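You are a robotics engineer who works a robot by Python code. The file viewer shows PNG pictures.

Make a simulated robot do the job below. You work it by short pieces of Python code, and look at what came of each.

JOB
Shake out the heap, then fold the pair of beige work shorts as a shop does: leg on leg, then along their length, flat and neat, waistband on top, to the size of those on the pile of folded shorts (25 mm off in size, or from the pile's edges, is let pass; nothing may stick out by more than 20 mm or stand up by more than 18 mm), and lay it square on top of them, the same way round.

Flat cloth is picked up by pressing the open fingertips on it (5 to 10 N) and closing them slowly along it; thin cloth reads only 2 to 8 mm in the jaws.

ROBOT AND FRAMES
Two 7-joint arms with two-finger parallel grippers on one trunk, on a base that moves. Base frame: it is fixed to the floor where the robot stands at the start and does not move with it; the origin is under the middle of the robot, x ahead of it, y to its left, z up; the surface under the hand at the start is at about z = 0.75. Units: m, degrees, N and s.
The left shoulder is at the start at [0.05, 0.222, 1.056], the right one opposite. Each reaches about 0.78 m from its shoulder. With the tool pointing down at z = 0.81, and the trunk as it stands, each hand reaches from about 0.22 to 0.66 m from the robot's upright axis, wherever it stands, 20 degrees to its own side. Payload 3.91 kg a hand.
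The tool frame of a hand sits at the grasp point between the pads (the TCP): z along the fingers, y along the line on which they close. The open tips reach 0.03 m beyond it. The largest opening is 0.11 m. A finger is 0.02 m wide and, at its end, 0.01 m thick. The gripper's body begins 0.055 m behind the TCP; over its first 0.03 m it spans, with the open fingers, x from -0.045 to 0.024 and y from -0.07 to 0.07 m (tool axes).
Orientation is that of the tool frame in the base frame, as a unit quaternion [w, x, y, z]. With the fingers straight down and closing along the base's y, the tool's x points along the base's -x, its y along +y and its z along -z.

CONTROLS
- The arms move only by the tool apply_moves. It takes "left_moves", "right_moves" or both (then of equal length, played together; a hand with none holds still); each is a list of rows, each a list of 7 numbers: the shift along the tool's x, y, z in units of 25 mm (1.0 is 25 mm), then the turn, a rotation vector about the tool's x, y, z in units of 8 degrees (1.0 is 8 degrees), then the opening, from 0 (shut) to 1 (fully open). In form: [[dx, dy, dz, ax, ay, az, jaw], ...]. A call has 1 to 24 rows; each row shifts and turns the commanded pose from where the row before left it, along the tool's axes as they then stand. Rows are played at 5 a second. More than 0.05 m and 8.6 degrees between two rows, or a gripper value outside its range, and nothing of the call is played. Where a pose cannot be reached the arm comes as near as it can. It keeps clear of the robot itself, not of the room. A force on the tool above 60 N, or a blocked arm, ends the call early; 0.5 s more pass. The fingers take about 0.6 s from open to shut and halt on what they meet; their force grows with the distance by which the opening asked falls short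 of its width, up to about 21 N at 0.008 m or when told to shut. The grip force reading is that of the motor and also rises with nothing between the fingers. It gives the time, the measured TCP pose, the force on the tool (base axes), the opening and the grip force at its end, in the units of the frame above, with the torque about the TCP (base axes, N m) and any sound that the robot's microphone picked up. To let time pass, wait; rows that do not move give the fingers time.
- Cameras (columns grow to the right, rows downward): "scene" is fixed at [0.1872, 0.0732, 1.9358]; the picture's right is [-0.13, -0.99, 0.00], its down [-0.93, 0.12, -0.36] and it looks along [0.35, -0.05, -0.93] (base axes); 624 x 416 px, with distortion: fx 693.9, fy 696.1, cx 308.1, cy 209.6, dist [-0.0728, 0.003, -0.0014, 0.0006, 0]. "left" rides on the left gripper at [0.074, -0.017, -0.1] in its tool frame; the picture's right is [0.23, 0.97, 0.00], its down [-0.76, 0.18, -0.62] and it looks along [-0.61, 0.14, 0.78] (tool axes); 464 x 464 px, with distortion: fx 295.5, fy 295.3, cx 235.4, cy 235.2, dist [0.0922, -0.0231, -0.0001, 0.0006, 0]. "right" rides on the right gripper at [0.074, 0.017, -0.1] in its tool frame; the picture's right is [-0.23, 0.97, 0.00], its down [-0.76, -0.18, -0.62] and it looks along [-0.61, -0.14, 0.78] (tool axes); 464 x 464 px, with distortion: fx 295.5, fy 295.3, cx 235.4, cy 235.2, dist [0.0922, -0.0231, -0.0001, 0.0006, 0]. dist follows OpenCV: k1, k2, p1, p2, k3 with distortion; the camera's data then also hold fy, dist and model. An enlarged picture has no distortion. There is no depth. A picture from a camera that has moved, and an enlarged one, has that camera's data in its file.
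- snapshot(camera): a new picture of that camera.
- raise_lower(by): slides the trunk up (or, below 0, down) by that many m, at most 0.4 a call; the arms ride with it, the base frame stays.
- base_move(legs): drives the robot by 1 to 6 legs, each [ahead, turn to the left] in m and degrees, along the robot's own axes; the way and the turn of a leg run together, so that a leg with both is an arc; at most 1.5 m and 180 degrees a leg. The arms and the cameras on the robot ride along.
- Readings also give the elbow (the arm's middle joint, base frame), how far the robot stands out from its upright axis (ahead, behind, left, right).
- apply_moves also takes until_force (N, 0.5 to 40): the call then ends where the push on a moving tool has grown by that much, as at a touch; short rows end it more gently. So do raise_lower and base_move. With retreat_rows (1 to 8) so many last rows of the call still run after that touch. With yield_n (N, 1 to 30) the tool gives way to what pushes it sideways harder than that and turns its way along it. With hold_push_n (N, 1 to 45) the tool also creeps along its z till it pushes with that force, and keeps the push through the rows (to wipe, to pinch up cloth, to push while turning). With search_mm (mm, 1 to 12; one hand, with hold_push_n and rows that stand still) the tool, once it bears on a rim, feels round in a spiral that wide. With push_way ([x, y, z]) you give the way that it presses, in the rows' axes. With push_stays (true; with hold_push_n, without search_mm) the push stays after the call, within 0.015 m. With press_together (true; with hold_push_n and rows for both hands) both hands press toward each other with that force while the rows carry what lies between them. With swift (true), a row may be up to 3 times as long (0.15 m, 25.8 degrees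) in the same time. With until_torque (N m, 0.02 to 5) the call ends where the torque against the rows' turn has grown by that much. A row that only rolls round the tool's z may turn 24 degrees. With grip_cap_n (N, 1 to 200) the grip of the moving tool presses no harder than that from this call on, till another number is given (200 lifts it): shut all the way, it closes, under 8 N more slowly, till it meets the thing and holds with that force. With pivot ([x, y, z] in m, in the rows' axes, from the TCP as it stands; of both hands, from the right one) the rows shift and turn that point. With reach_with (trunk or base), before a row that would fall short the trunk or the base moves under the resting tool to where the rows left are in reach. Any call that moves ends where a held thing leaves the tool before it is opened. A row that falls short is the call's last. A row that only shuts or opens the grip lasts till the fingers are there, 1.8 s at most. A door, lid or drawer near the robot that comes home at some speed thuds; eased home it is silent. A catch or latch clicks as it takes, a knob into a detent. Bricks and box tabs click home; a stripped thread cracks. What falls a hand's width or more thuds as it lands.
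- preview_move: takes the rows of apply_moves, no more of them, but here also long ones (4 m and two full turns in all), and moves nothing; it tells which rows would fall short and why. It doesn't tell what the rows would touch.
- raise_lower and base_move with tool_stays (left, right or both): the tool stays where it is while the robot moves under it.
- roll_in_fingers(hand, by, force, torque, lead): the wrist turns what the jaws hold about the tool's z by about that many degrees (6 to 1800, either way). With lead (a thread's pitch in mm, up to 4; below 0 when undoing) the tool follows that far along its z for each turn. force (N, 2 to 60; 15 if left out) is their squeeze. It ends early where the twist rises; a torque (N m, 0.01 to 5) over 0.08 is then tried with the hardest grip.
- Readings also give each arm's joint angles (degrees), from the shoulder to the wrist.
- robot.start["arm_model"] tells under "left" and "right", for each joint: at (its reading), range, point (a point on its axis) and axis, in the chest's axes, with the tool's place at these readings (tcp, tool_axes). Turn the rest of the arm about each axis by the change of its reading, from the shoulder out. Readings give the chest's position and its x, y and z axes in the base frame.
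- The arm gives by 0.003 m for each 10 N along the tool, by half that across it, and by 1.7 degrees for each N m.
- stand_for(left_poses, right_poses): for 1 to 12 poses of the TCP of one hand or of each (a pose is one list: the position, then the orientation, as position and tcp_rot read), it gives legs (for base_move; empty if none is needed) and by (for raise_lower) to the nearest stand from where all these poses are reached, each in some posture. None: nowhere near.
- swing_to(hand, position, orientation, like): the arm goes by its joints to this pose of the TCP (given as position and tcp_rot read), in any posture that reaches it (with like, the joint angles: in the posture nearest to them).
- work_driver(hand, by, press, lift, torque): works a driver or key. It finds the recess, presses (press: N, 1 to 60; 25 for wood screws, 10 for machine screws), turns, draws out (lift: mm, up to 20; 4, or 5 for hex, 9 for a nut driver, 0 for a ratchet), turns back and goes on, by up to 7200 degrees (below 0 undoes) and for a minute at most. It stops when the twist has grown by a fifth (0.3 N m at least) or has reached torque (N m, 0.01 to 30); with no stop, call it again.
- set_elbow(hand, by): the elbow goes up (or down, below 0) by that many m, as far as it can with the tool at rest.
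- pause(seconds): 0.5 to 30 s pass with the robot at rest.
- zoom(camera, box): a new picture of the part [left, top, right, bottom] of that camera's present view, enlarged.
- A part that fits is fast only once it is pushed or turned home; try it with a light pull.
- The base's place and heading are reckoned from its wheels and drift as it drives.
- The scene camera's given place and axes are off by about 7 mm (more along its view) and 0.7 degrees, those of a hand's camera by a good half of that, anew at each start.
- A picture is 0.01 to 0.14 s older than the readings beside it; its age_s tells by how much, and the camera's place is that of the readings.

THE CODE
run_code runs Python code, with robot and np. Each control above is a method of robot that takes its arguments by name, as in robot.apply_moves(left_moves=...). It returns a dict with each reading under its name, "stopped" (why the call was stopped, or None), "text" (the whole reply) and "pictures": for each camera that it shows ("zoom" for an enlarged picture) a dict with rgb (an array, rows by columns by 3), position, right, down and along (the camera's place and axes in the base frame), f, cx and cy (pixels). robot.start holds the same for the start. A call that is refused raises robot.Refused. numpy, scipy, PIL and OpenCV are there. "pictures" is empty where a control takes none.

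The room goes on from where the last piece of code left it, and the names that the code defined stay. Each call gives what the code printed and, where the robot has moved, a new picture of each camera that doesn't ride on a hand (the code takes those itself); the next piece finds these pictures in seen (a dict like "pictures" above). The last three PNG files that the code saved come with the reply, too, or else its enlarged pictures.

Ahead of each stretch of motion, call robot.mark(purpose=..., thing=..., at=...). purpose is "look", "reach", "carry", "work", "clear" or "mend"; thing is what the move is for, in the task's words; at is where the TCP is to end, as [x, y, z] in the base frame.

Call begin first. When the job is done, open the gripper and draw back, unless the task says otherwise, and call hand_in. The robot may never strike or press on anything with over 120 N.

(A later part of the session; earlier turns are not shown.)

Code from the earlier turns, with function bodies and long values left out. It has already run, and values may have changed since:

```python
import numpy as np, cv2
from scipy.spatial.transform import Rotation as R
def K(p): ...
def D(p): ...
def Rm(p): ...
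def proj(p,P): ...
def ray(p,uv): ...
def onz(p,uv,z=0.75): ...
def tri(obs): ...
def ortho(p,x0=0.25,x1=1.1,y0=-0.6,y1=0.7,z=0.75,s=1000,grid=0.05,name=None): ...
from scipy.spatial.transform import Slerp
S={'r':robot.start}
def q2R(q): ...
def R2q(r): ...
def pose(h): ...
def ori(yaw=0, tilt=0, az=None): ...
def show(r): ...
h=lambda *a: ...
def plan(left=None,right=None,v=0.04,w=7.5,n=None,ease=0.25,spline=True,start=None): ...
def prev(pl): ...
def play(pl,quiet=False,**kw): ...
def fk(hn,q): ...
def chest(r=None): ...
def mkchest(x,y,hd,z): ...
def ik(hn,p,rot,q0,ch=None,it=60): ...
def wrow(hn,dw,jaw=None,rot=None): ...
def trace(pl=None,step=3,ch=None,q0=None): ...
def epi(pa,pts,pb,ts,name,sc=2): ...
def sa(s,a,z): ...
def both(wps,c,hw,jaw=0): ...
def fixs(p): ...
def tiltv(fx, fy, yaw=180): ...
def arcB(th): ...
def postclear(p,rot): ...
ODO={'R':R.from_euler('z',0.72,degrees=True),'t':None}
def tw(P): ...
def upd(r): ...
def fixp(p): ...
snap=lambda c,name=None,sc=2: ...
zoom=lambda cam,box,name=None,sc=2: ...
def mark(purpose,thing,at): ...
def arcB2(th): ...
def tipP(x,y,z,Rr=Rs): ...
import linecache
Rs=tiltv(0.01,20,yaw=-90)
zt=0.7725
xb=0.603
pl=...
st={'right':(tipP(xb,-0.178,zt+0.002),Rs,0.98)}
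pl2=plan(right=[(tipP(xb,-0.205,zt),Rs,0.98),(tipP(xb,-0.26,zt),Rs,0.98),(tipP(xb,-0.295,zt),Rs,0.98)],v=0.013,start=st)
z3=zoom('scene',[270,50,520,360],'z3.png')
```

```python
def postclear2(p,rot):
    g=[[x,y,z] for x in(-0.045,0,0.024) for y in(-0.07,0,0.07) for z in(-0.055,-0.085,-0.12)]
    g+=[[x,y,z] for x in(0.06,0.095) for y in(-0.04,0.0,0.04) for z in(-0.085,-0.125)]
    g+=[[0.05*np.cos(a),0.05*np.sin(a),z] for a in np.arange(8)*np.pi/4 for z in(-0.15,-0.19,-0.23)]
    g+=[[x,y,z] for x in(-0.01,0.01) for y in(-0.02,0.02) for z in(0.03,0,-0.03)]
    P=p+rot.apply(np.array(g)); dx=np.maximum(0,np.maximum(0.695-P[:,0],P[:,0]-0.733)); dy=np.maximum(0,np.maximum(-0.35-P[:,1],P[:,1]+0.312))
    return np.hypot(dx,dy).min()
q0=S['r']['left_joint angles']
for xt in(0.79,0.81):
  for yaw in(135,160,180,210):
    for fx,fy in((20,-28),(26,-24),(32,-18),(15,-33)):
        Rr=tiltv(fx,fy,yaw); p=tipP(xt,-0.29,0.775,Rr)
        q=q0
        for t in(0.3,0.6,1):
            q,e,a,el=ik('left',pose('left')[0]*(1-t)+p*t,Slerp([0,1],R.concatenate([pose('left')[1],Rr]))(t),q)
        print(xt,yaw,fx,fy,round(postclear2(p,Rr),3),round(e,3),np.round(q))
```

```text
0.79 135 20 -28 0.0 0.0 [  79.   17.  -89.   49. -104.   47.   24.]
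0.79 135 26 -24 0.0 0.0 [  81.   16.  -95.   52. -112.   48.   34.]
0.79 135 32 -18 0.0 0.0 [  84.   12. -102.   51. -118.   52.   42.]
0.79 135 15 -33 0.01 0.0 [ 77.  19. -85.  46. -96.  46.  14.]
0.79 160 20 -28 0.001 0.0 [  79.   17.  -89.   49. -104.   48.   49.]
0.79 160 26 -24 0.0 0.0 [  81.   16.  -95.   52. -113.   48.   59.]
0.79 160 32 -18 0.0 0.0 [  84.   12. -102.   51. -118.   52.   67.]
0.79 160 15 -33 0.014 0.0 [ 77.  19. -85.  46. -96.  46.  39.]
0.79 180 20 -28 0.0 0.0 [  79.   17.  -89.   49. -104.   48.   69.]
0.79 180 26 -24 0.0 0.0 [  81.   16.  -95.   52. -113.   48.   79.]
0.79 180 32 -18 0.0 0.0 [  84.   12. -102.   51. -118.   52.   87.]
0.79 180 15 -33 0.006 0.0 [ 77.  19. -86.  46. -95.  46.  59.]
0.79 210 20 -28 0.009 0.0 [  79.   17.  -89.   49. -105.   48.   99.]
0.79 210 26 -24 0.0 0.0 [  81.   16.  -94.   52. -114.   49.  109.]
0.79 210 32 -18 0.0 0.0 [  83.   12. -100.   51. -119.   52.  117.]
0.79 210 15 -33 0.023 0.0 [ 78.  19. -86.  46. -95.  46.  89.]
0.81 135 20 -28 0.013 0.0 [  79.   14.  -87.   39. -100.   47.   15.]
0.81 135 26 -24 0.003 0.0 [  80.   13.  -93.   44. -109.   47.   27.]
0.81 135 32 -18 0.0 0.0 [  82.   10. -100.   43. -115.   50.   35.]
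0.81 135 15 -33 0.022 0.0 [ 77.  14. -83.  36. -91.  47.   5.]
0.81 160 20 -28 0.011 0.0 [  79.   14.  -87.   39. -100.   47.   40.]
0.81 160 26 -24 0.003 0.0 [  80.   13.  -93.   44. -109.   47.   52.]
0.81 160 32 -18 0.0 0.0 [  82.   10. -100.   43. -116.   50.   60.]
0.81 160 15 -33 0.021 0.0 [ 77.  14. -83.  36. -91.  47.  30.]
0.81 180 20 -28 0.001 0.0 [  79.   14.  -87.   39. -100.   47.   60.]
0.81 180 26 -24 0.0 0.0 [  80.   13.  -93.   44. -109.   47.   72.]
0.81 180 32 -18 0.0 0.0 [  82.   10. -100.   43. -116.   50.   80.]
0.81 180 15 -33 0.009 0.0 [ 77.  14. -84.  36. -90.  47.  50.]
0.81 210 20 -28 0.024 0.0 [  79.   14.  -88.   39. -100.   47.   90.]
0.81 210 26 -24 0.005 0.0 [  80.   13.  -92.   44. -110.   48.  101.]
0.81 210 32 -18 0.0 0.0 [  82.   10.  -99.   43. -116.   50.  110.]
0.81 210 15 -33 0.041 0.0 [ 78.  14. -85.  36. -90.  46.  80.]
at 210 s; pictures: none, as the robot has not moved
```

```python
Rb=tiltv(12,-32,150); zt=0.7755; xt=0.812
pl=plan(left=[(tipP(0.74,-0.10,0.83,tiltv(6,-22,120)),tiltv(6,-22,120),0.2),(tipP(xt-0.005,-0.195,0.795,Rb),Rb,0.0),(tipP(xt,-0.215,zt+0.002,Rb),Rb,0.0)],v=0.035)
prev(pl)
st={'left':(tipP(xt,-0.215,zt+0.002,Rb),Rb,0.0)}
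pl2=plan(left=[(tipP(xt,-0.235,zt,Rb),Rb,0),(tipP(xt,-0.285,zt,Rb),Rb,0)],v=0.011,start=st)
print(min(postclear2(p,rot) for p,rot in zip(*S['poses']['left'])))
both_={'left_moves':pl['left_moves']+pl2['left_moves']}
prev(both_)
mark('mend','curled side edge of the shorts',tipP(xt,-0.285,zt,Rb))
r=play(both_)
z3=zoom('scene',[270,50,520,360],'z3.png'); ortho(z3,0.33,0.92,-0.40,0.08,0.762,1800,name='o.png')
l11=snap('left','l11.png'); r11=snap('right','r11.png')
```

```text
11 rows: every row is in reach
0.030596581767584084
19 rows: every row is in reach
t 213.8 stopped None base [0.1396, -0.0003, -33.9] chest z 1.0575999999999999
  left [ 0.805  -0.2693  0.8004] z [ 0.2  -0.53 -0.83] y [-0.54 -0.76  0.36] F [2.6, 0.3, -0.8] w 0.0 gf 16.4 q [81.5, 12.2, -95.9, 29.1, -72.8, 47.3, 13.2] el [0.572, 0.035, 1.012]
  right [ 0.6026 -0.3049  0.8004] z [-0.01  0.34 -0.94] y [ 1.   -0.   -0.01] F [-0.5, -0.1, -0.5] w 0.1067 gf 0.1 q [79.2, 0.2, -82.0, 35.1, -82.5, 85.8, -89.9] el [0.317, -0.358, 1.005]
["left joints allow a turn about the tool's z of: [180.0, -160.0]"]
at 214 s; pictures: scene, o.png, l11.png, r11.png
```

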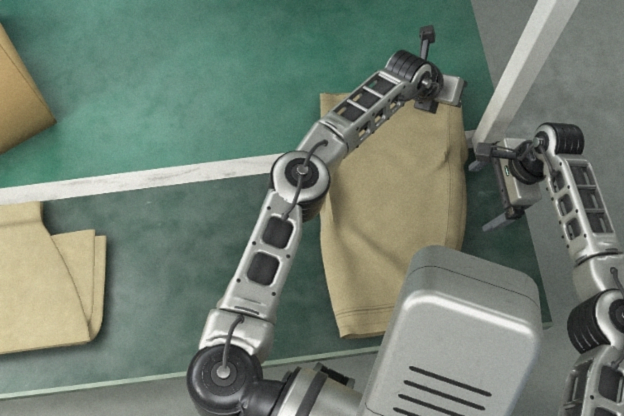

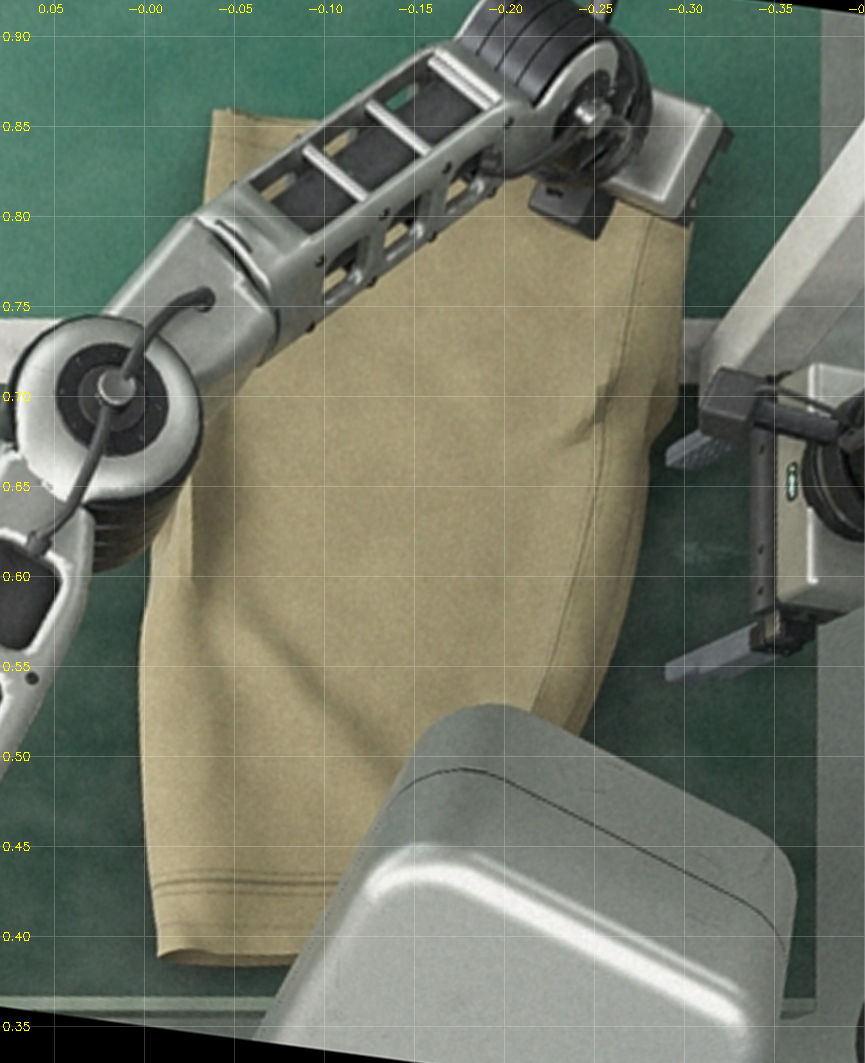

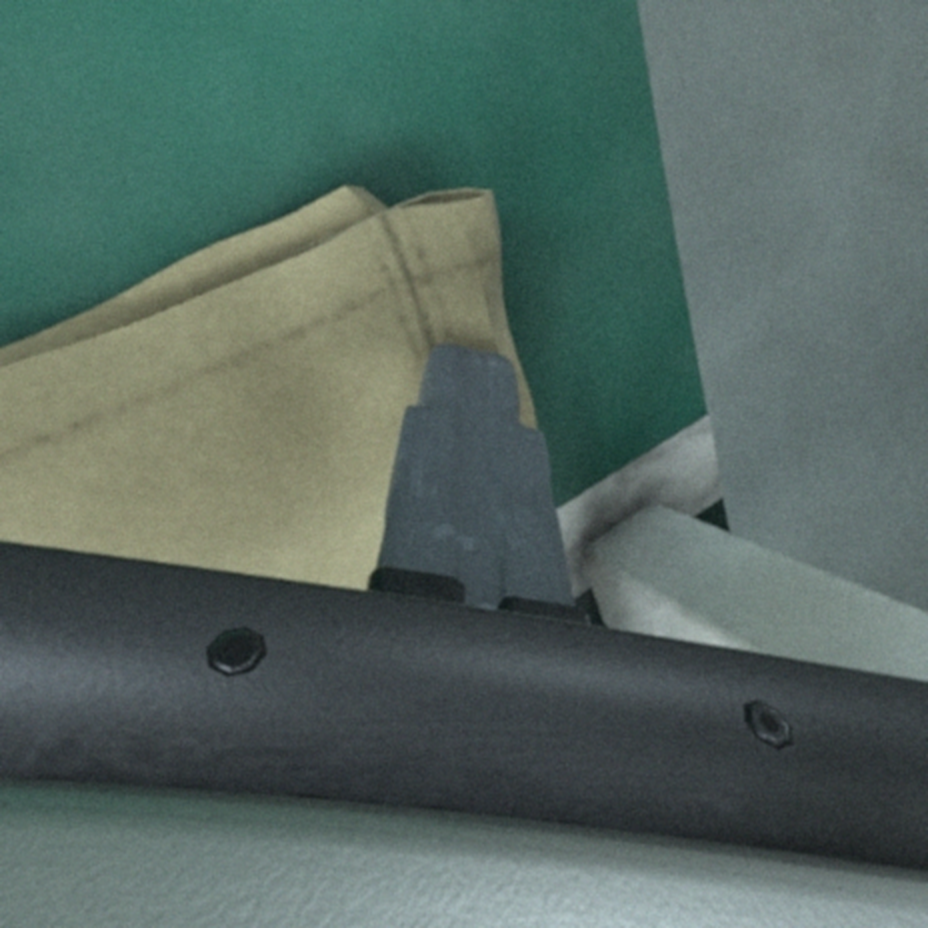

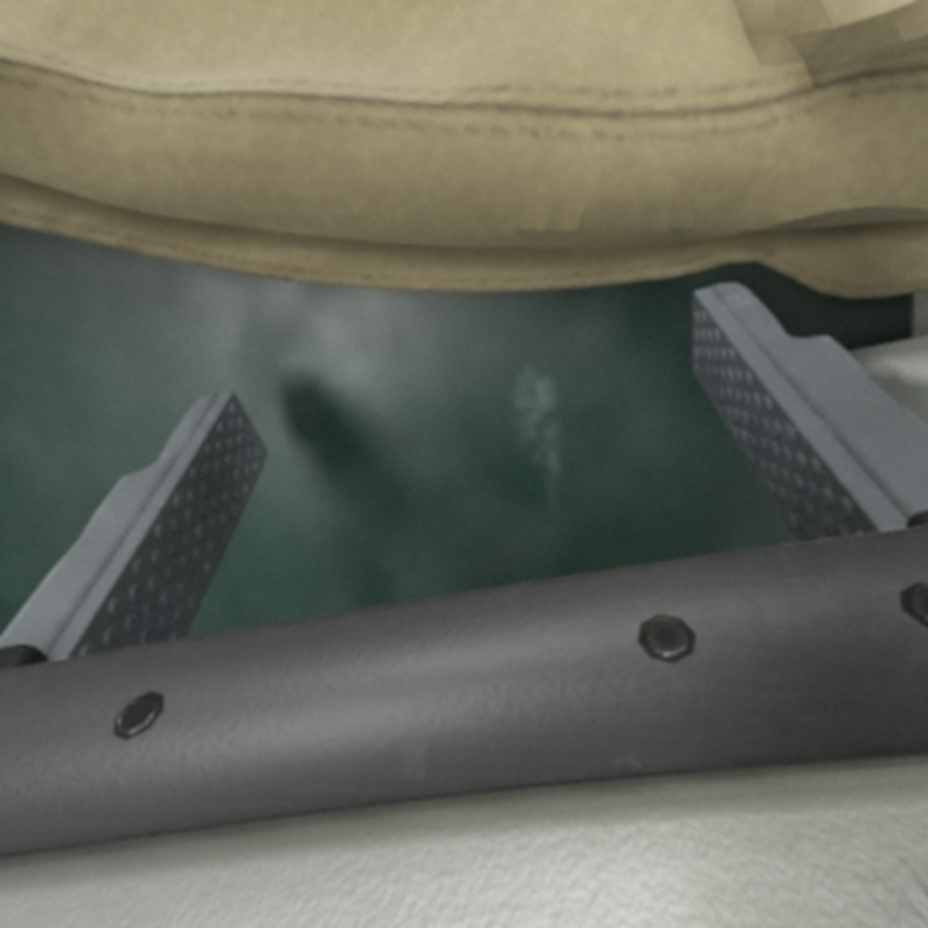

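```python
Rz=R.from_euler('z',-33.2,degrees=True)
def inrobot(p,rot,base=(0.05,0.0)):  # pose that becomes (p,rot) once the base stands at `base`, heading 0
    return Rz.apply(np.array(p)-[base[0],base[1],0])+[0.14,0,0], Rz*rot
RL0=tiltv(10,-24,90); RR0=tiltv(10,22,-90)
pLr,rLr=inrobot((0.385,-0.02,0.875),RL0); pRr,rRr=inrobot((0.385,-0.20,0.875),RR0)
print(pLr,pRr)
p0,r0=pose('left'); p1,r1=pose('right')
mid=Slerp([0,1],R.concatenate([r0,rLr]))
pl=plan(left=[(p0+[0,-0.007,0.003],r0,0),(p0+[-0.004,-0.002,0.035],r0,0.05),((0.72,-0.20,0.875),mid(0.3),0.2),((0.58,-0.17,0.88),mid(0.62),0.35)],
        right=[(p1+[-0.003,0,0.006],r1,0.95),(p1+[-0.02,-0.005,0.03],r1,0.9),((0.49,-0.335,0.865),Slerp([0,1],R.concatenate([r1,rRr]))(0.45),0.7),(pRr,rRr,0.5)],v=0.035)
prev(pl)
mark('clear','side edge of the shorts',pLr)
r=play(pl)
z3=zoom('scene',[270,50,520,360],'z3.png'); ortho(z3,0.33,0.92,-0.40,0.08,0.762,1800,name='o.png')
l12=snap('left','l12.png')
```

```text
[ 0.40936478 -0.20016897  0.875     ] [ 0.3108034  -0.35078654  0.875     ]
12 rows: every row is in reach
t 216.9 stopped None base [0.1396, -0.0003, -33.9] chest z 1.0569999999999997
  left [ 0.5804 -0.1701  0.8795] z [ 0.   -0.52 -0.86] y [-1.   -0.02  0.01] F [2.1, -2.4, -0.8] w 0.0389 gf 0.0 q [98.6, 47.3, -103.4, 112.3, -92.3, 50.4, 11.0] el [0.596, 0.214, 1.085]
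  right [ 0.311  -0.3511  0.8735] z [ 0.35  0.22 -0.91] y [ 0.81 -0.56  0.17] F [0.6, 0.2, -2.0] w 0.0567 gf 0.0 q [73.8, 76.7, -75.1, 135.9, -90.2, 67.9, -32.0] el [-0.024, -0.499, 1.038]
["left joints allow a turn about the tool's z of: [180.0, -160.0]", "right joints allow a turn about the tool's z of: [200.0, -140.0]"]
at 217 s; pictures: scene, z3.png, o.png, l12.png
```

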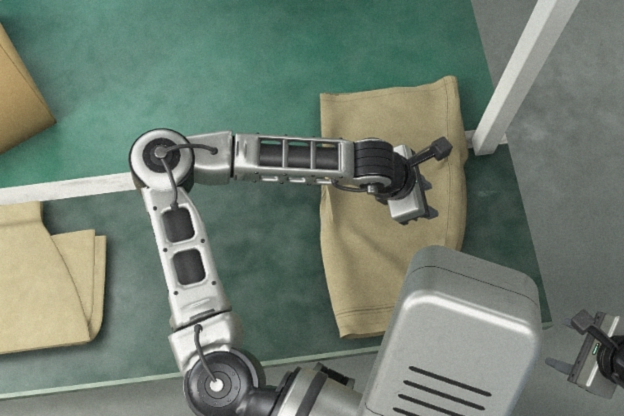

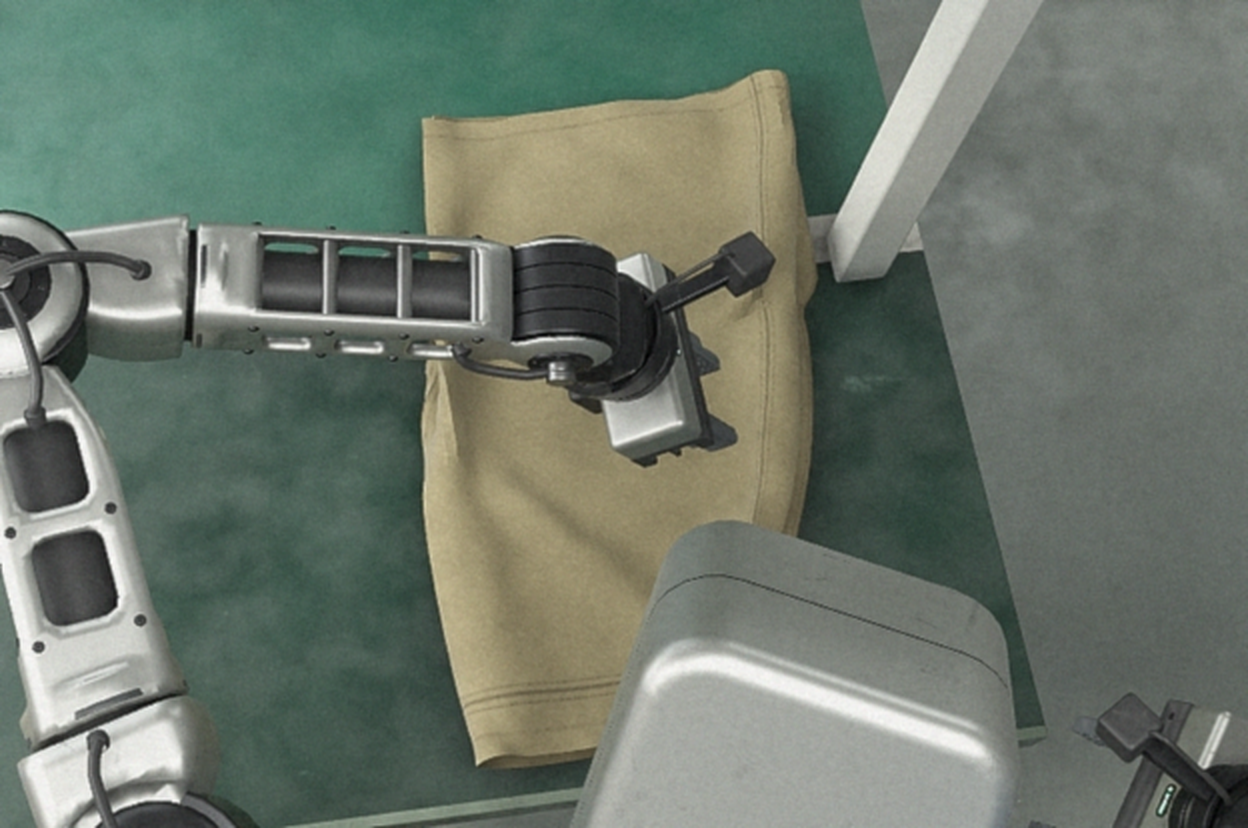

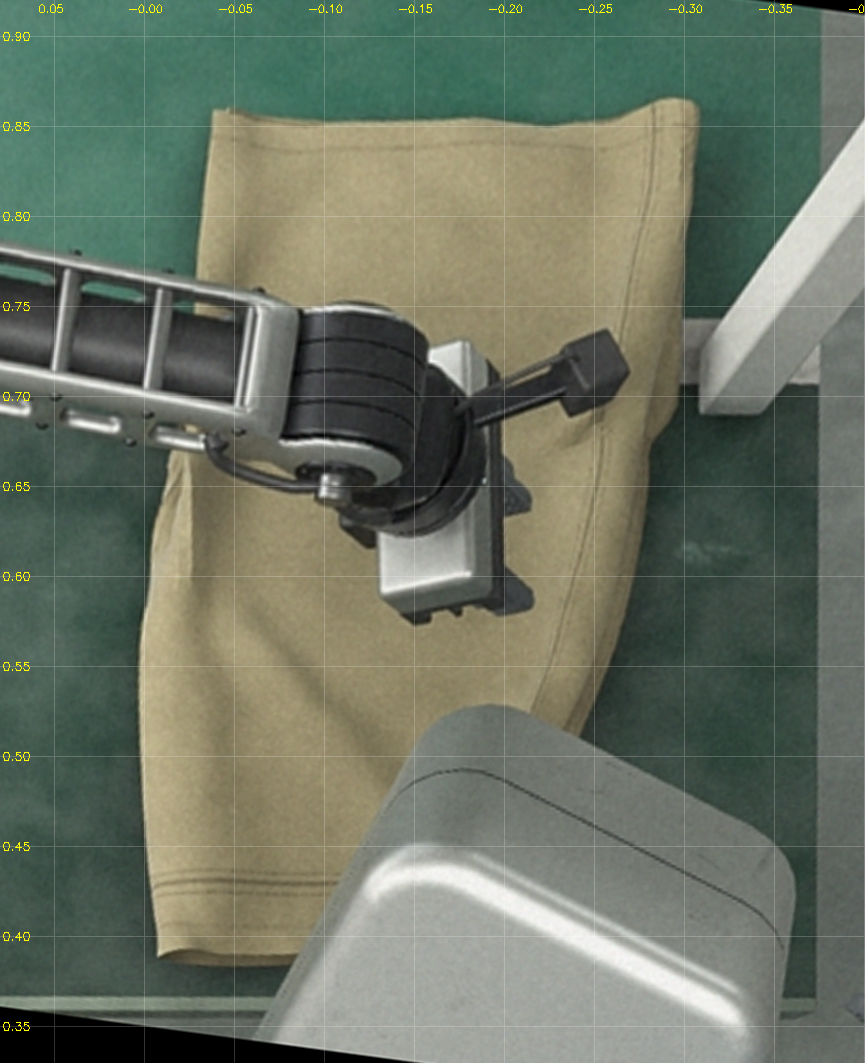

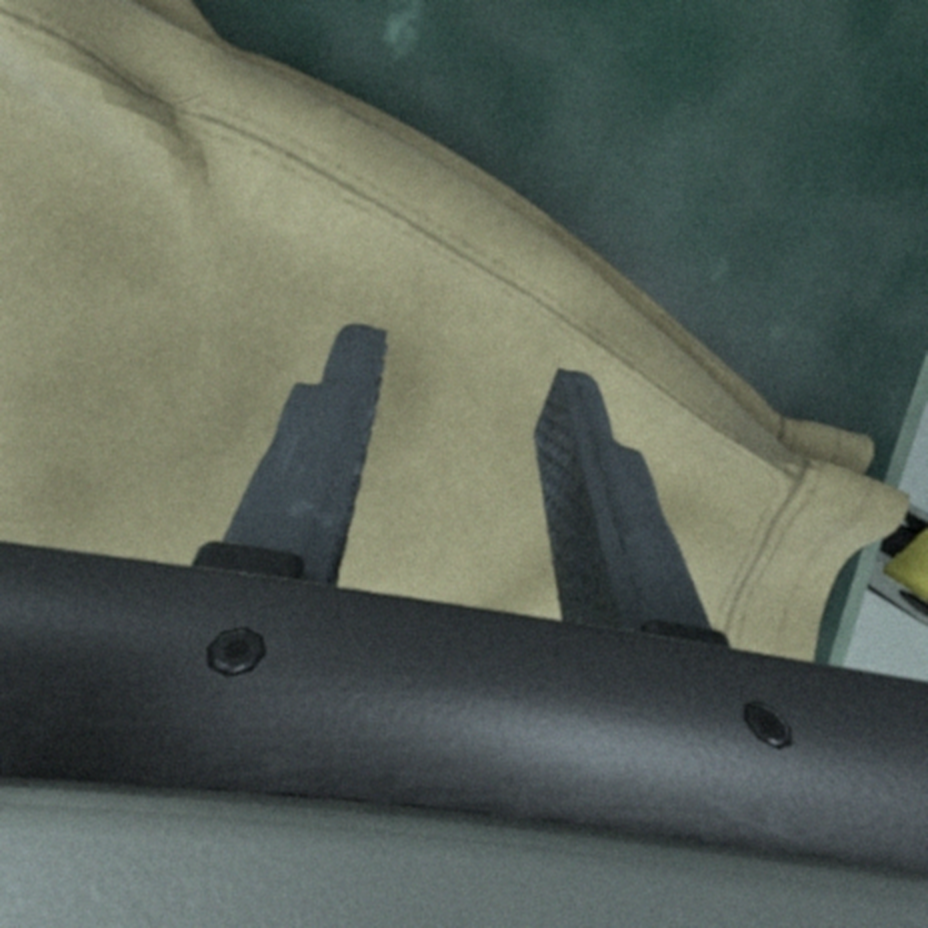

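```python
zl=zoom('left',[344,190,464,340],'z1.png')
r12=snap('right','r12.png')
print(np.round(onz(l12,[h(872,440),h(780,418)],0.757),3))
for z in(0.765,0.775,0.785): print(z,np.round(onz(l12,[h(908,497),h(806,461),h(820,650)],z),3).tolist())
```

```text
[[ 0.386 -0.204  0.757]
 [ 0.43  -0.204  0.757]]
0.765 [[0.369, -0.182, 0.765], [0.419, -0.188, 0.765], [0.387, -0.107, 0.765]]
0.775 [[0.378, -0.182, 0.775], [0.426, -0.188, 0.775], [0.396, -0.11, 0.775]]
0.785 [[0.388, -0.182, 0.785], [0.434, -0.188, 0.785], [0.405, -0.114, 0.785]]
at 217 s; pictures: z1.png, r12.png
```

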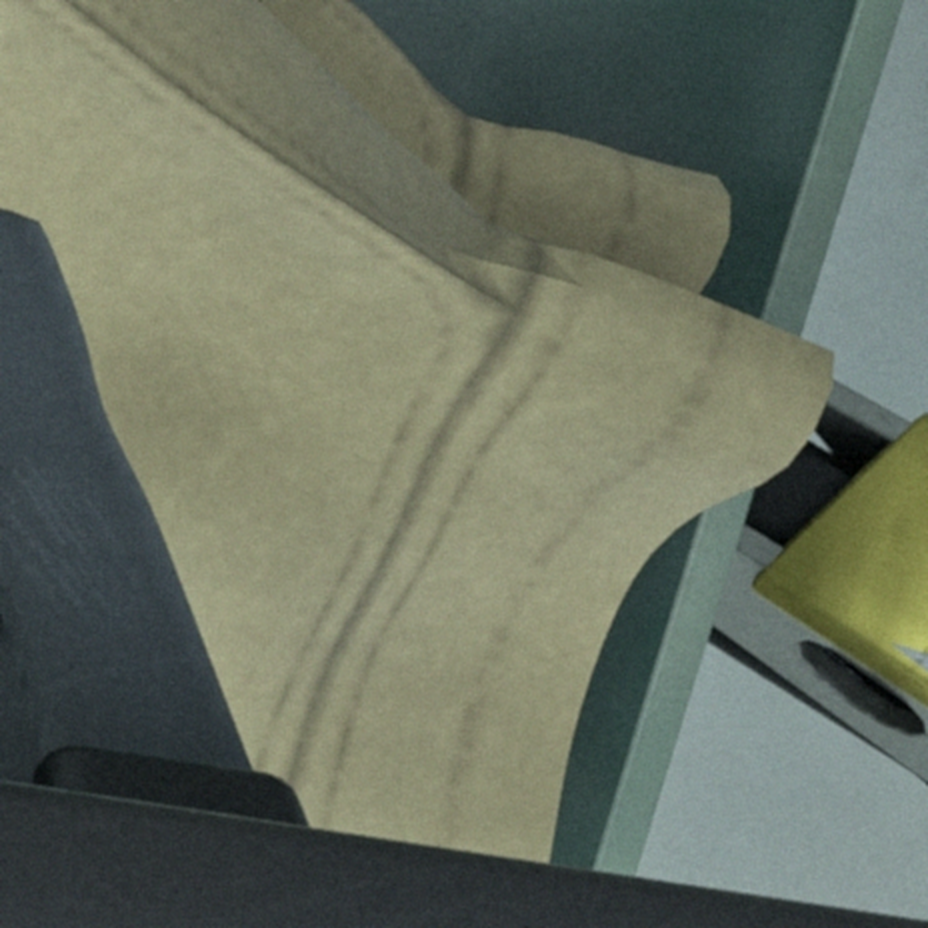

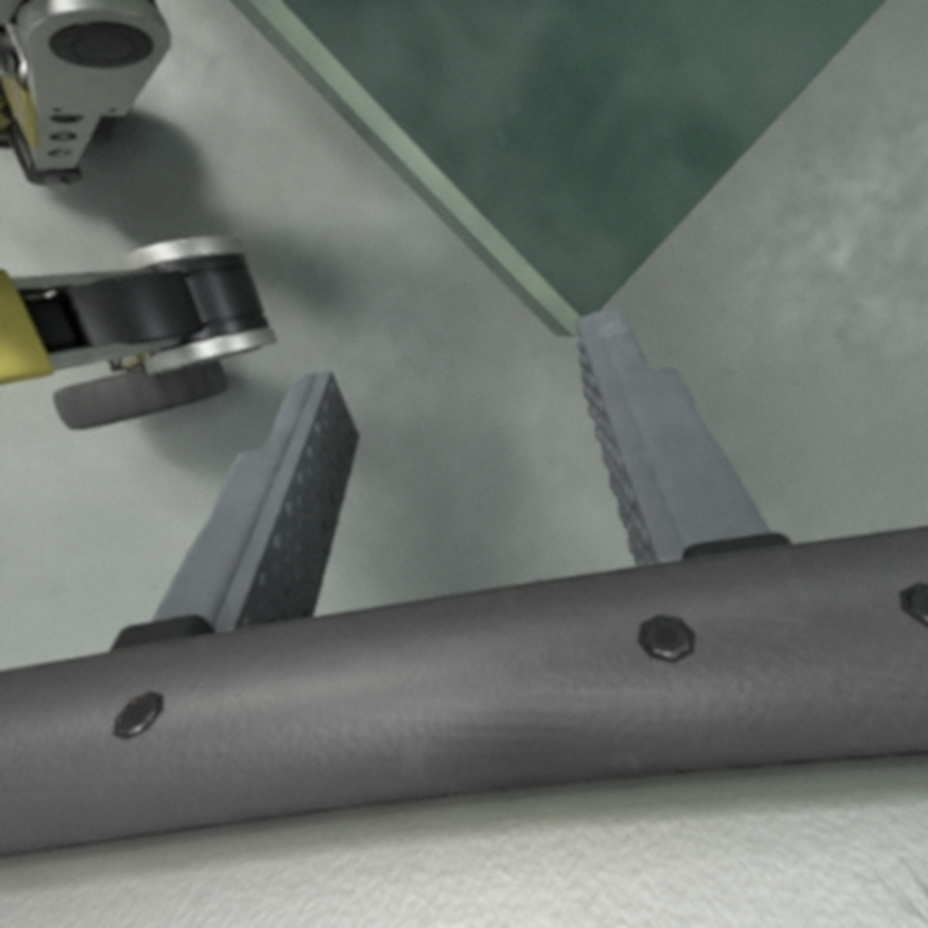

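```python
pl=plan(left=[(pLr,rLr,0.5)],v=0.04)
prev(pl)
mark('reach','waistband of the shorts',(0.405,-0.04,0.79))
r=play(pl,quiet=True)
r=upd(robot.base_move(legs=[[0,33.6],[-0.09,0]])); show(r); print(r['text'][-420:])
s13=snap('scene','s13.png'); l13=snap('left','l13.png'); r13=snap('right','r13.png')
```

```text
6 rows: every row is in reach
["left joints allow a turn about the tool's z of: [190.0, -160.0]"]
t 221.5 stopped None base [0.0504, 0.0005, -0.0] chest z 1.0579999999999998
  left [ 0.3853 -0.0178  0.8757] z [ 0.17 -0.41 -0.9 ] y [-0.98 -0.05 -0.17] F [3.7, -1.4, -0.3] w 0.0535 gf 0.0 q [102.0, 26.4, -104.0, 125.8, -101.8, 54.7, 14.5] el [0.367, 0.341, 1.111]
  right [ 0.3879 -0.1976  0.8735] z [ 0.17  0.38 -0.91] y [ 0.98 -0.02  0.17] F [0.3, 1.2, -0.8] w 0.0567 gf 0.0 q [73.6, 76.7, -75.2, 135.8, -90.4, 67.8, -32.0] el [0.192, -0.506, 1.038]
nt: [-0.24, -0.04, -0.02]
right_grip_width: 0.0567
right_gripper_force: 0.0
right_joint angles: [73.6, 76.7, -75.2, 135.8, -90.4, 67.8, -32.0]
right_elbow: [0.186, -0.507, 1.038]
trunk travel left (down, up): [-0.3, 0.182]
robot x, y, heading: [0.0504, 0.0005, -0.0]
stands out: [0.38, 0.29, 0.4, 0.57]
chest position: [0.0505, 0.0002, 1.058]
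chest axes: [[1.0, -0.0001, 0.0002], [0.0001, 1.0, 0.0], [-0.0002, 0.0, 1.0]]
at 221 s; pictures: scene, s13.png, l13.png, r13.png
```

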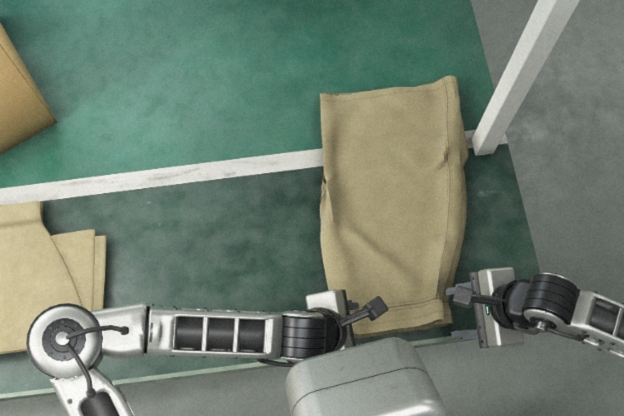

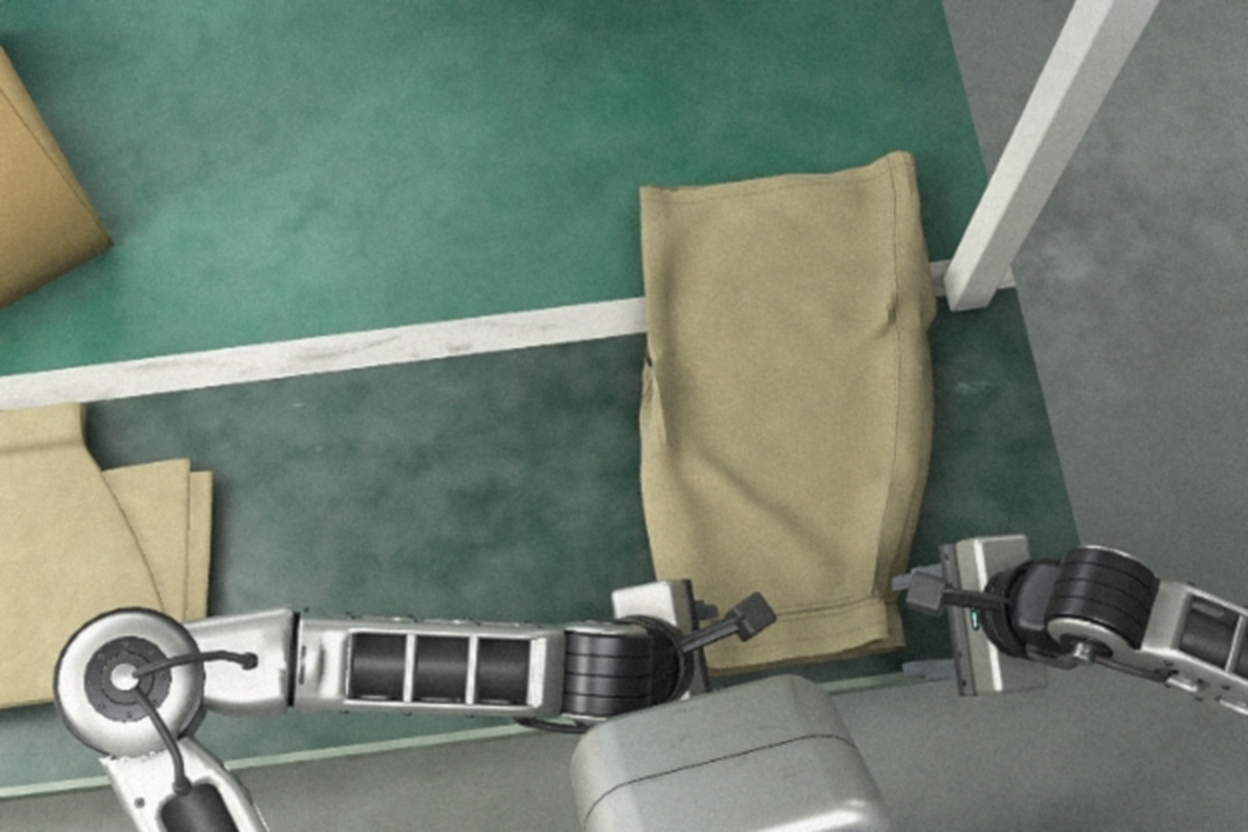

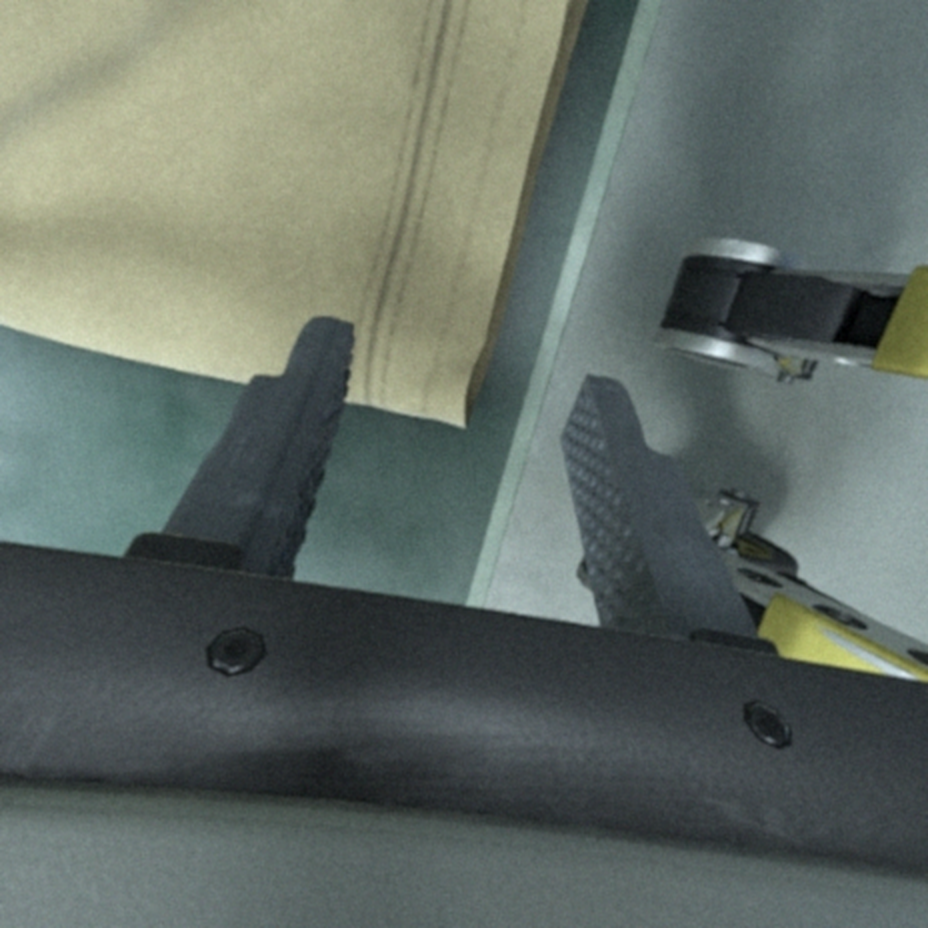

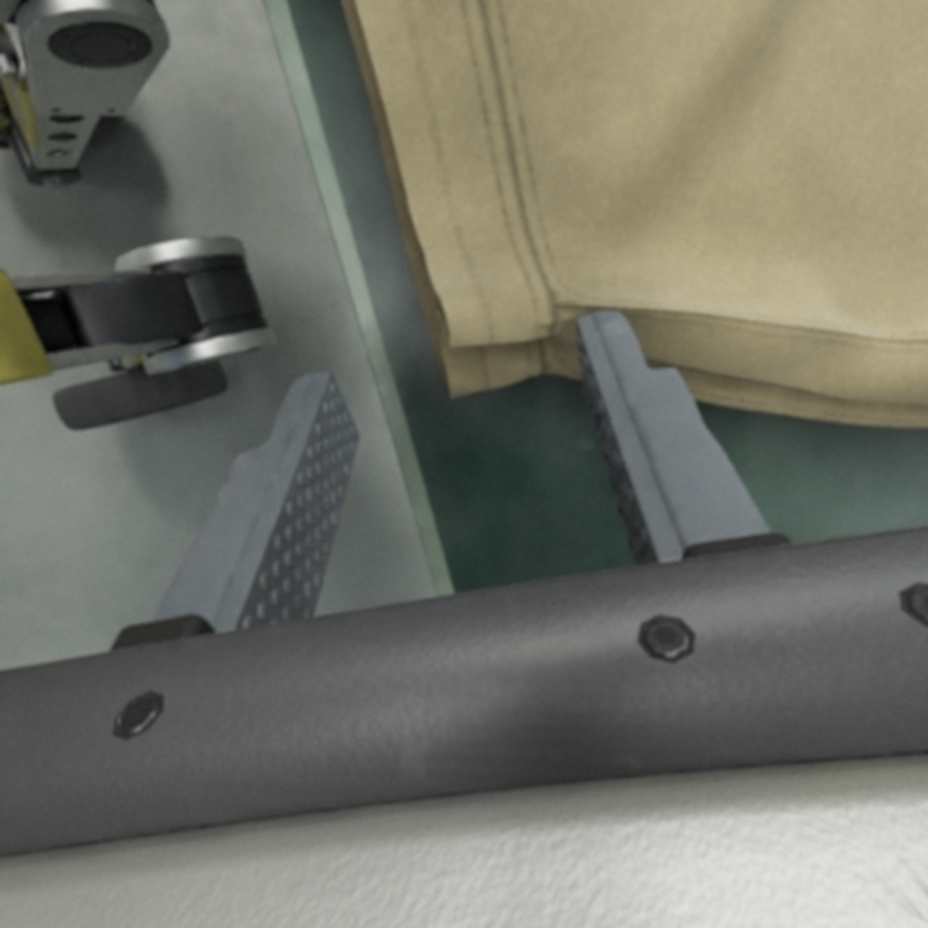

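```python
def setodo(deg,pivot,shift=(0,0)):
    ODO['R']=R.from_euler('z',deg,degrees=True); pv=np.array([pivot[0],pivot[1],0.])
    ODO['t']=pv-ODO['R'].apply(pv)+[shift[0],shift[1],0]; upd(S['raw'])
setodo(0,(0,0))
l13=snap('left','l13.png'); r13=snap('right','r13.png')
print('edge L',np.round(onz(l13,[h(640,0),h(563,265),h(468,600)],0.75),4).tolist())
print('edge R',np.round(onz(r13,[h(288,0),h(370,300),h(455,590)],0.75),4).tolist())
z3=zoom('scene',[290,260,490,380],'z3.png')
s=snap('scene')
print('edge scene',np.round(onz(s,[h(850,680),h(900,672),h(400,738)],0.75),4).tolist())
print('L corner',[np.round(onz(l13,h(466,428),z),4).tolist() for z in(0.755,0.765)])
print('L lower edge',np.round(onz(l13,[h(484,380),h(520,240),h(588,0)],0.752),4).tolist())
print('L upper edge',np.round(onz(l13,[h(471,378),h(510,240),h(568,0)],0.765),4).tolist())
print('R lower corner',np.round(onz(r13,[h(451,398),h(545,373),h(400,215),h(342,0)],0.753),4).tolist())
print('R upper corner',[np.round(onz(r13,[h(451,346),h(549,335)],z),4).tolist() for z in(0.77,0.785)])
zr=zoom('right',[180,110,320,230],'z2.png')
```

```text
edge L [[0.3692, -0.1657, 0.75], [0.3699, -0.0784, 0.75], [0.3707, 0.0693, 0.75]]
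edge R [[0.3663, -0.0642, 0.75], [0.3647, -0.161, 0.75], [0.3658, -0.2908, 0.75]]
edge scene [[0.3673, -0.1516, 0.75], [0.3681, -0.1956, 0.75], [0.3697, 0.2347, 0.75]]
L corner [[[0.3907, -0.0073, 0.755]], [[0.3903, -0.0089, 0.765]]]
L lower edge [[0.3885, -0.028, 0.752], [0.3886, -0.083, 0.752], [0.3865, -0.1612, 0.752]]
L upper edge [[0.3933, -0.0285, 0.765], [0.3918, -0.0802, 0.765], [0.3926, -0.1539, 0.765]]
R lower corner [[0.3858, -0.2056, 0.753], [0.4257, -0.2055, 0.753], [0.3844, -0.135, 0.753], [0.3837, -0.0688, 0.753]]
R upper corner [[[0.3904, -0.1844, 0.77], [0.427, -0.1897, 0.77]], [[0.3898, -0.1835, 0.785], [0.424, -0.1884, 0.785]]]
at 221 s; pictures: r13.png, z3.png, z2.png
```

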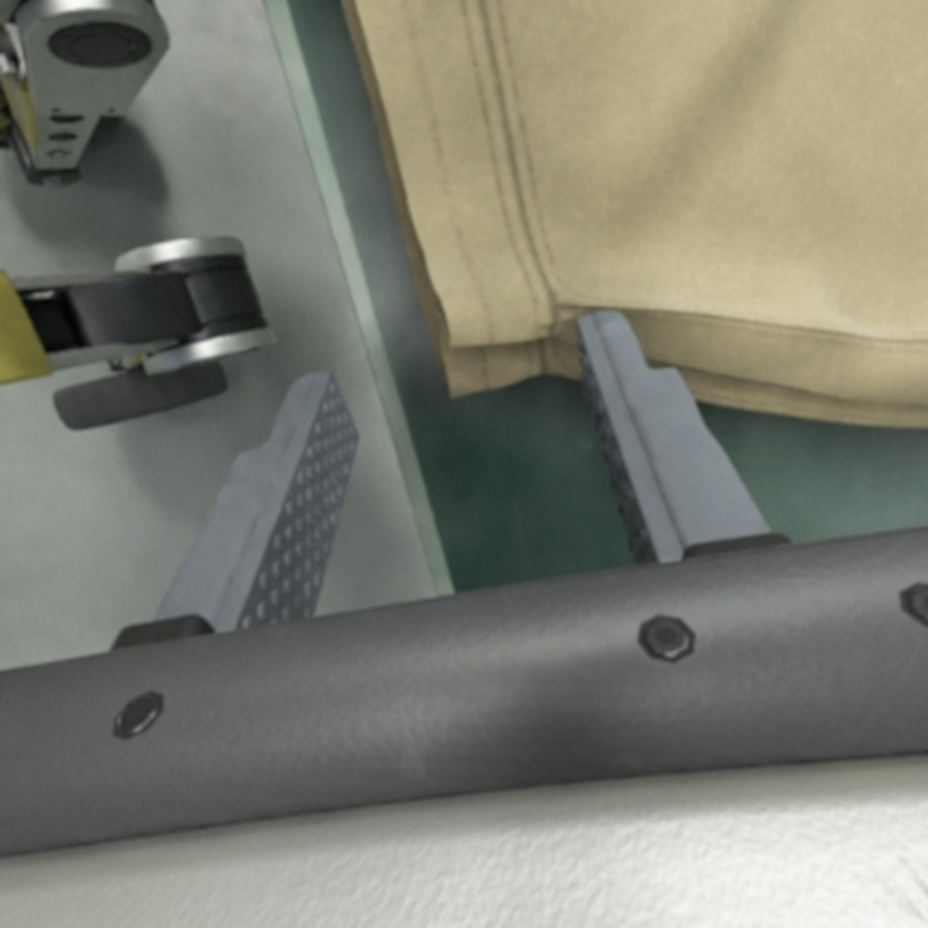

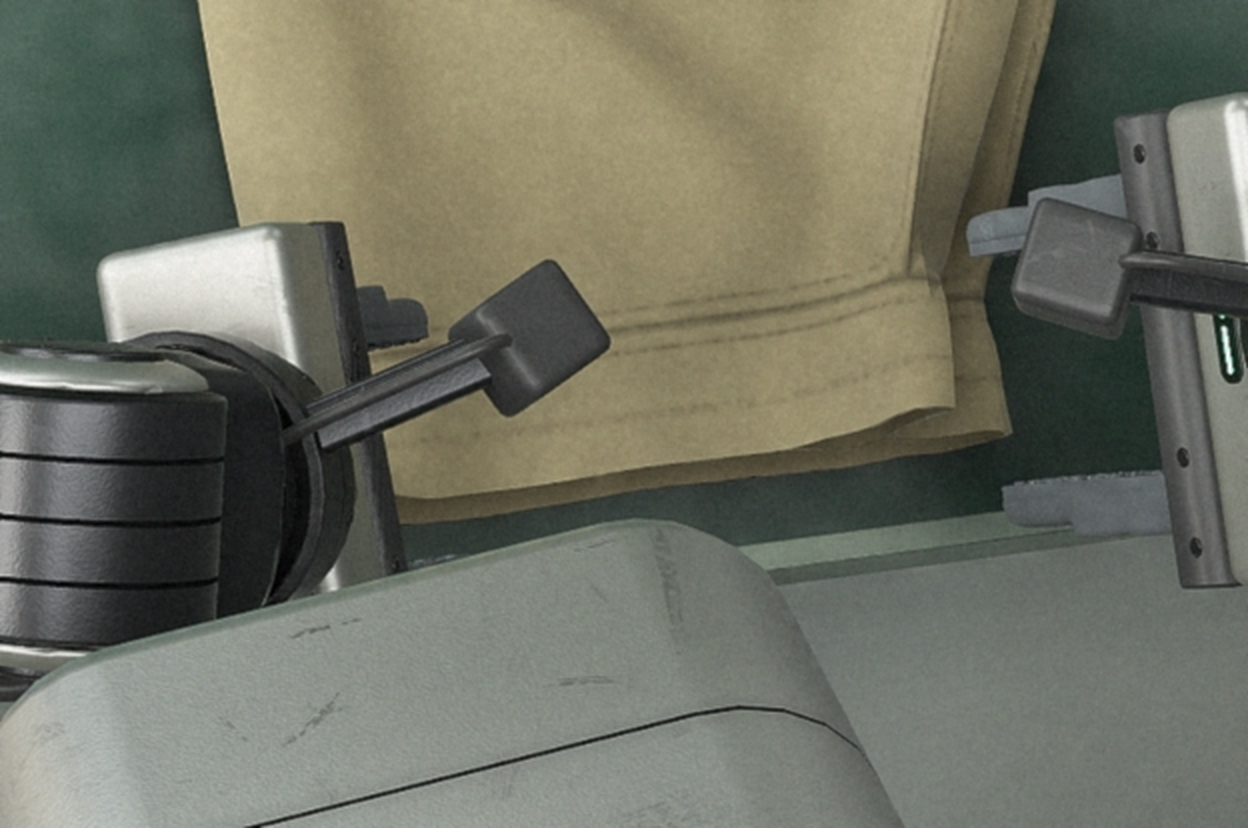

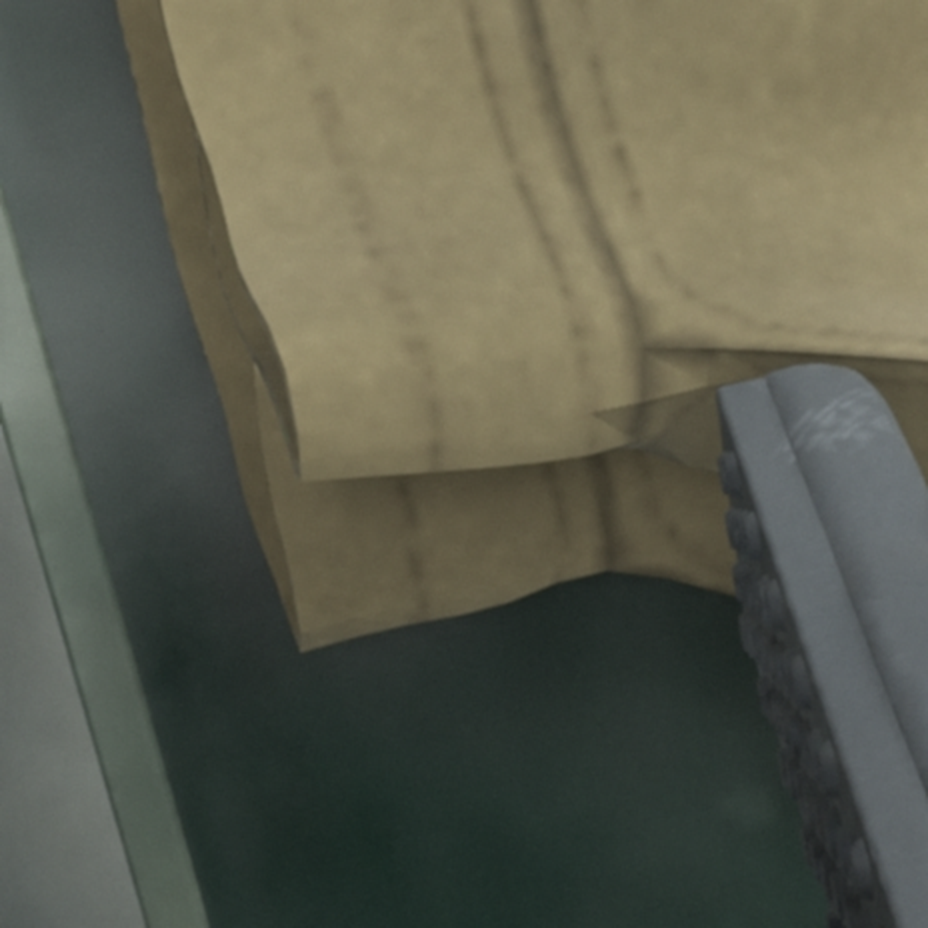

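```python
YL,YR=-0.041,-0.163
def pair(x,z,f,jaw,lt=21,dy=0.0):
    Rl=tiltv(f,-lt,90); Rr=tiltv(f,lt,-90)
    # make the closing axis lie exactly in the x-z plane
    Rl=R.from_euler('y',-f,degrees=True)*R.from_euler('x',-lt,degrees=True)*ori(90,0,0)
    Rr=R.from_euler('y',-f,degrees=True)*R.from_euler('x',lt,degrees=True)*ori(-90,0,0)
    return (tipP(x,YL+dy,z,Rl),Rl,jaw),(tipP(x,YR+dy,z,Rr),Rr,jaw)
a=pair(0.408,0.76,5,0.45); print(a[0][1].apply([0,0,1]),a[0][1].apply([0,1,0]),a[1][1].apply([0,0,1]),a[1][1].apply([0,1,0]))
W=[pair(0.408,0.76,5,0.45),pair(0.40,0.83,10,0),pair(0.36,0.94,0,0),pair(0.32,1.022,-18,0),pair(0.35,0.985,-22,0),pair(0.45,0.89,-25,0),pair(0.556,0.78,-28,0),pair(0.63,0.78,-15,0.3)]
def longrows(W):
    out={}
    for k,hn in enumerate(('left','right')):
        p,rot=pose(hn); rows=[]
        for w in W:
            q,r2,j=w[k]
            rows.append([*(rot.inv().apply(q-p)/0.025),*(np.degrees((rot.inv()*r2).as_rotvec())/8),j]); p,rot=q,r2
        out[hn+'_moves']=[[float(x) for x in rr] for rr in rows]
    return out
print(robot.preview_move(**longrows(W))['text'])
pl=plan(left=[w[0] for w in W],right=[w[1] for w in W],v=0.04); trace(step=3)
```

```text
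[ 0.0813669  -0.35836795 -0.93002787] [-9.96194698e-01  2.15105711e-16 -8.71557427e-02] [ 0.0813669   0.35836795 -0.93002787] [9.96194698e-01 2.15105711e-16 8.71557427e-02]
left hand would fall short: row 7, 8 (row 7: the arm is stretched; short by 0.004 m and 0.0 degrees; no clear posture reaches the last pose from here; it does with the base 0.1 m ahead and 0.0 to the left; it does with the tool turned by [3.0, -28.0, 10.0] degrees about the base axes; with reach_with the robot looks for a place from which the rows are in reach)
left 0 [ 0.39 -0.02  0.88] [ 100.   27. -102.  126. -102.   56.   14.] 0.0 0.0 [0.37 0.34 1.1 ]
left 3 [ 0.4  -0.03  0.8 ] [  86.   24. -103.  116. -109.   57.    7.] 0.0 0.0 [0.38 0.32 1.03]
left 6 [ 0.4  -0.03  0.85] [  90.   24.  -96.  121. -106.   65.    8.] 0.0 0.0 [0.38 0.32 1.06]
left 9 [ 0.36 -0.03  0.97] [101.  24. -83. 119. -78.  74.   7.] 0.0 0.0 [0.37 0.32 1.12]
left 12 [ 0.34 -0.03  1.04] [106.  22. -79. 108. -51.  80.   3.] 0.0 0.0 [0.37 0.32 1.14]
left 15 [ 0.42 -0.03  0.95] [ 97.  20. -89.  91. -55.  80. -16.] 0.0 0.0 [0.39 0.3  1.09]
left 18 [ 0.51 -0.03  0.86] [ 88.  10. -95.  64. -56.  83. -36.] 0.0 0.0 [0.4  0.26 1.05]
left 21 [ 0.58 -0.03  0.8 ] [ 81. -14. -98.   8. -56.  95. -64.] 0.003 0.8 [0.38 0.13 1.01]
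left 22 [ 0.6  -0.03  0.8 ] [ 82. -14. -97.   8. -59.  91. -65.] 0.007 2.0 [0.38 0.13 1.01]
left 23 [ 0.62 -0.03  0.81] [ 82. -14. -96.   8. -61.  87. -67.] 0.012 3.2 [0.38 0.13 1.02]
left 24 [ 0.64 -0.03  0.81] [ 83. -14. -95.   8. -63.  84. -68.] 0.015 4.2 [0.38 0.13 1.02]
right 0 [ 0.39 -0.2   0.87] [ 74.  77. -75. 136. -90.  68. -32.] 0.0 0.0 [ 0.19 -0.51  1.04]
right 3 [ 0.4  -0.18  0.8 ] [  66.   67.  -82.  128. -101.   63.  -31.] 0.0 0.0 [ 0.23 -0.49  1.  ]
right 6 [ 0.4  -0.17  0.85] [ 72.  69. -77. 134. -97.  69. -28.] 0.0 0.0 [ 0.22 -0.49  1.02]
right 9 [ 0.36 -0.17  0.97] [ 90.  67. -70. 132. -68.  85. -23.] 0.0 0.0 [ 0.23 -0.49  1.07]
right 12 [ 0.34 -0.17  1.04] [116.  62. -89. 119. -40.  94. -21.] 0.0 0.0 [ 0.24 -0.47  1.13]
right 15 [ 0.42 -0.17  0.95] [ 107.   52. -102.  102.  -48.   89.  -37.] 0.0 0.0 [ 0.29 -0.45  1.11]
right 18 [ 0.51 -0.17  0.86] [  94.   39. -104.   76.  -52.   88.  -52.] 0.0 0.0 [ 0.34 -0.39  1.07]
right 21 [ 0.58 -0.17  0.8 ] [  86.   21. -107.   40.  -50.   93.  -70.] 0.0 0.0 [ 0.38 -0.31  1.03]
right 24 [ 0.64 -0.17  0.81] [  83.    6. -104.    8.  -55.   95.  -86.] 0.001 0.2 [ 0.4  -0.23  1.02]
at 221 s; pictures: scene
```

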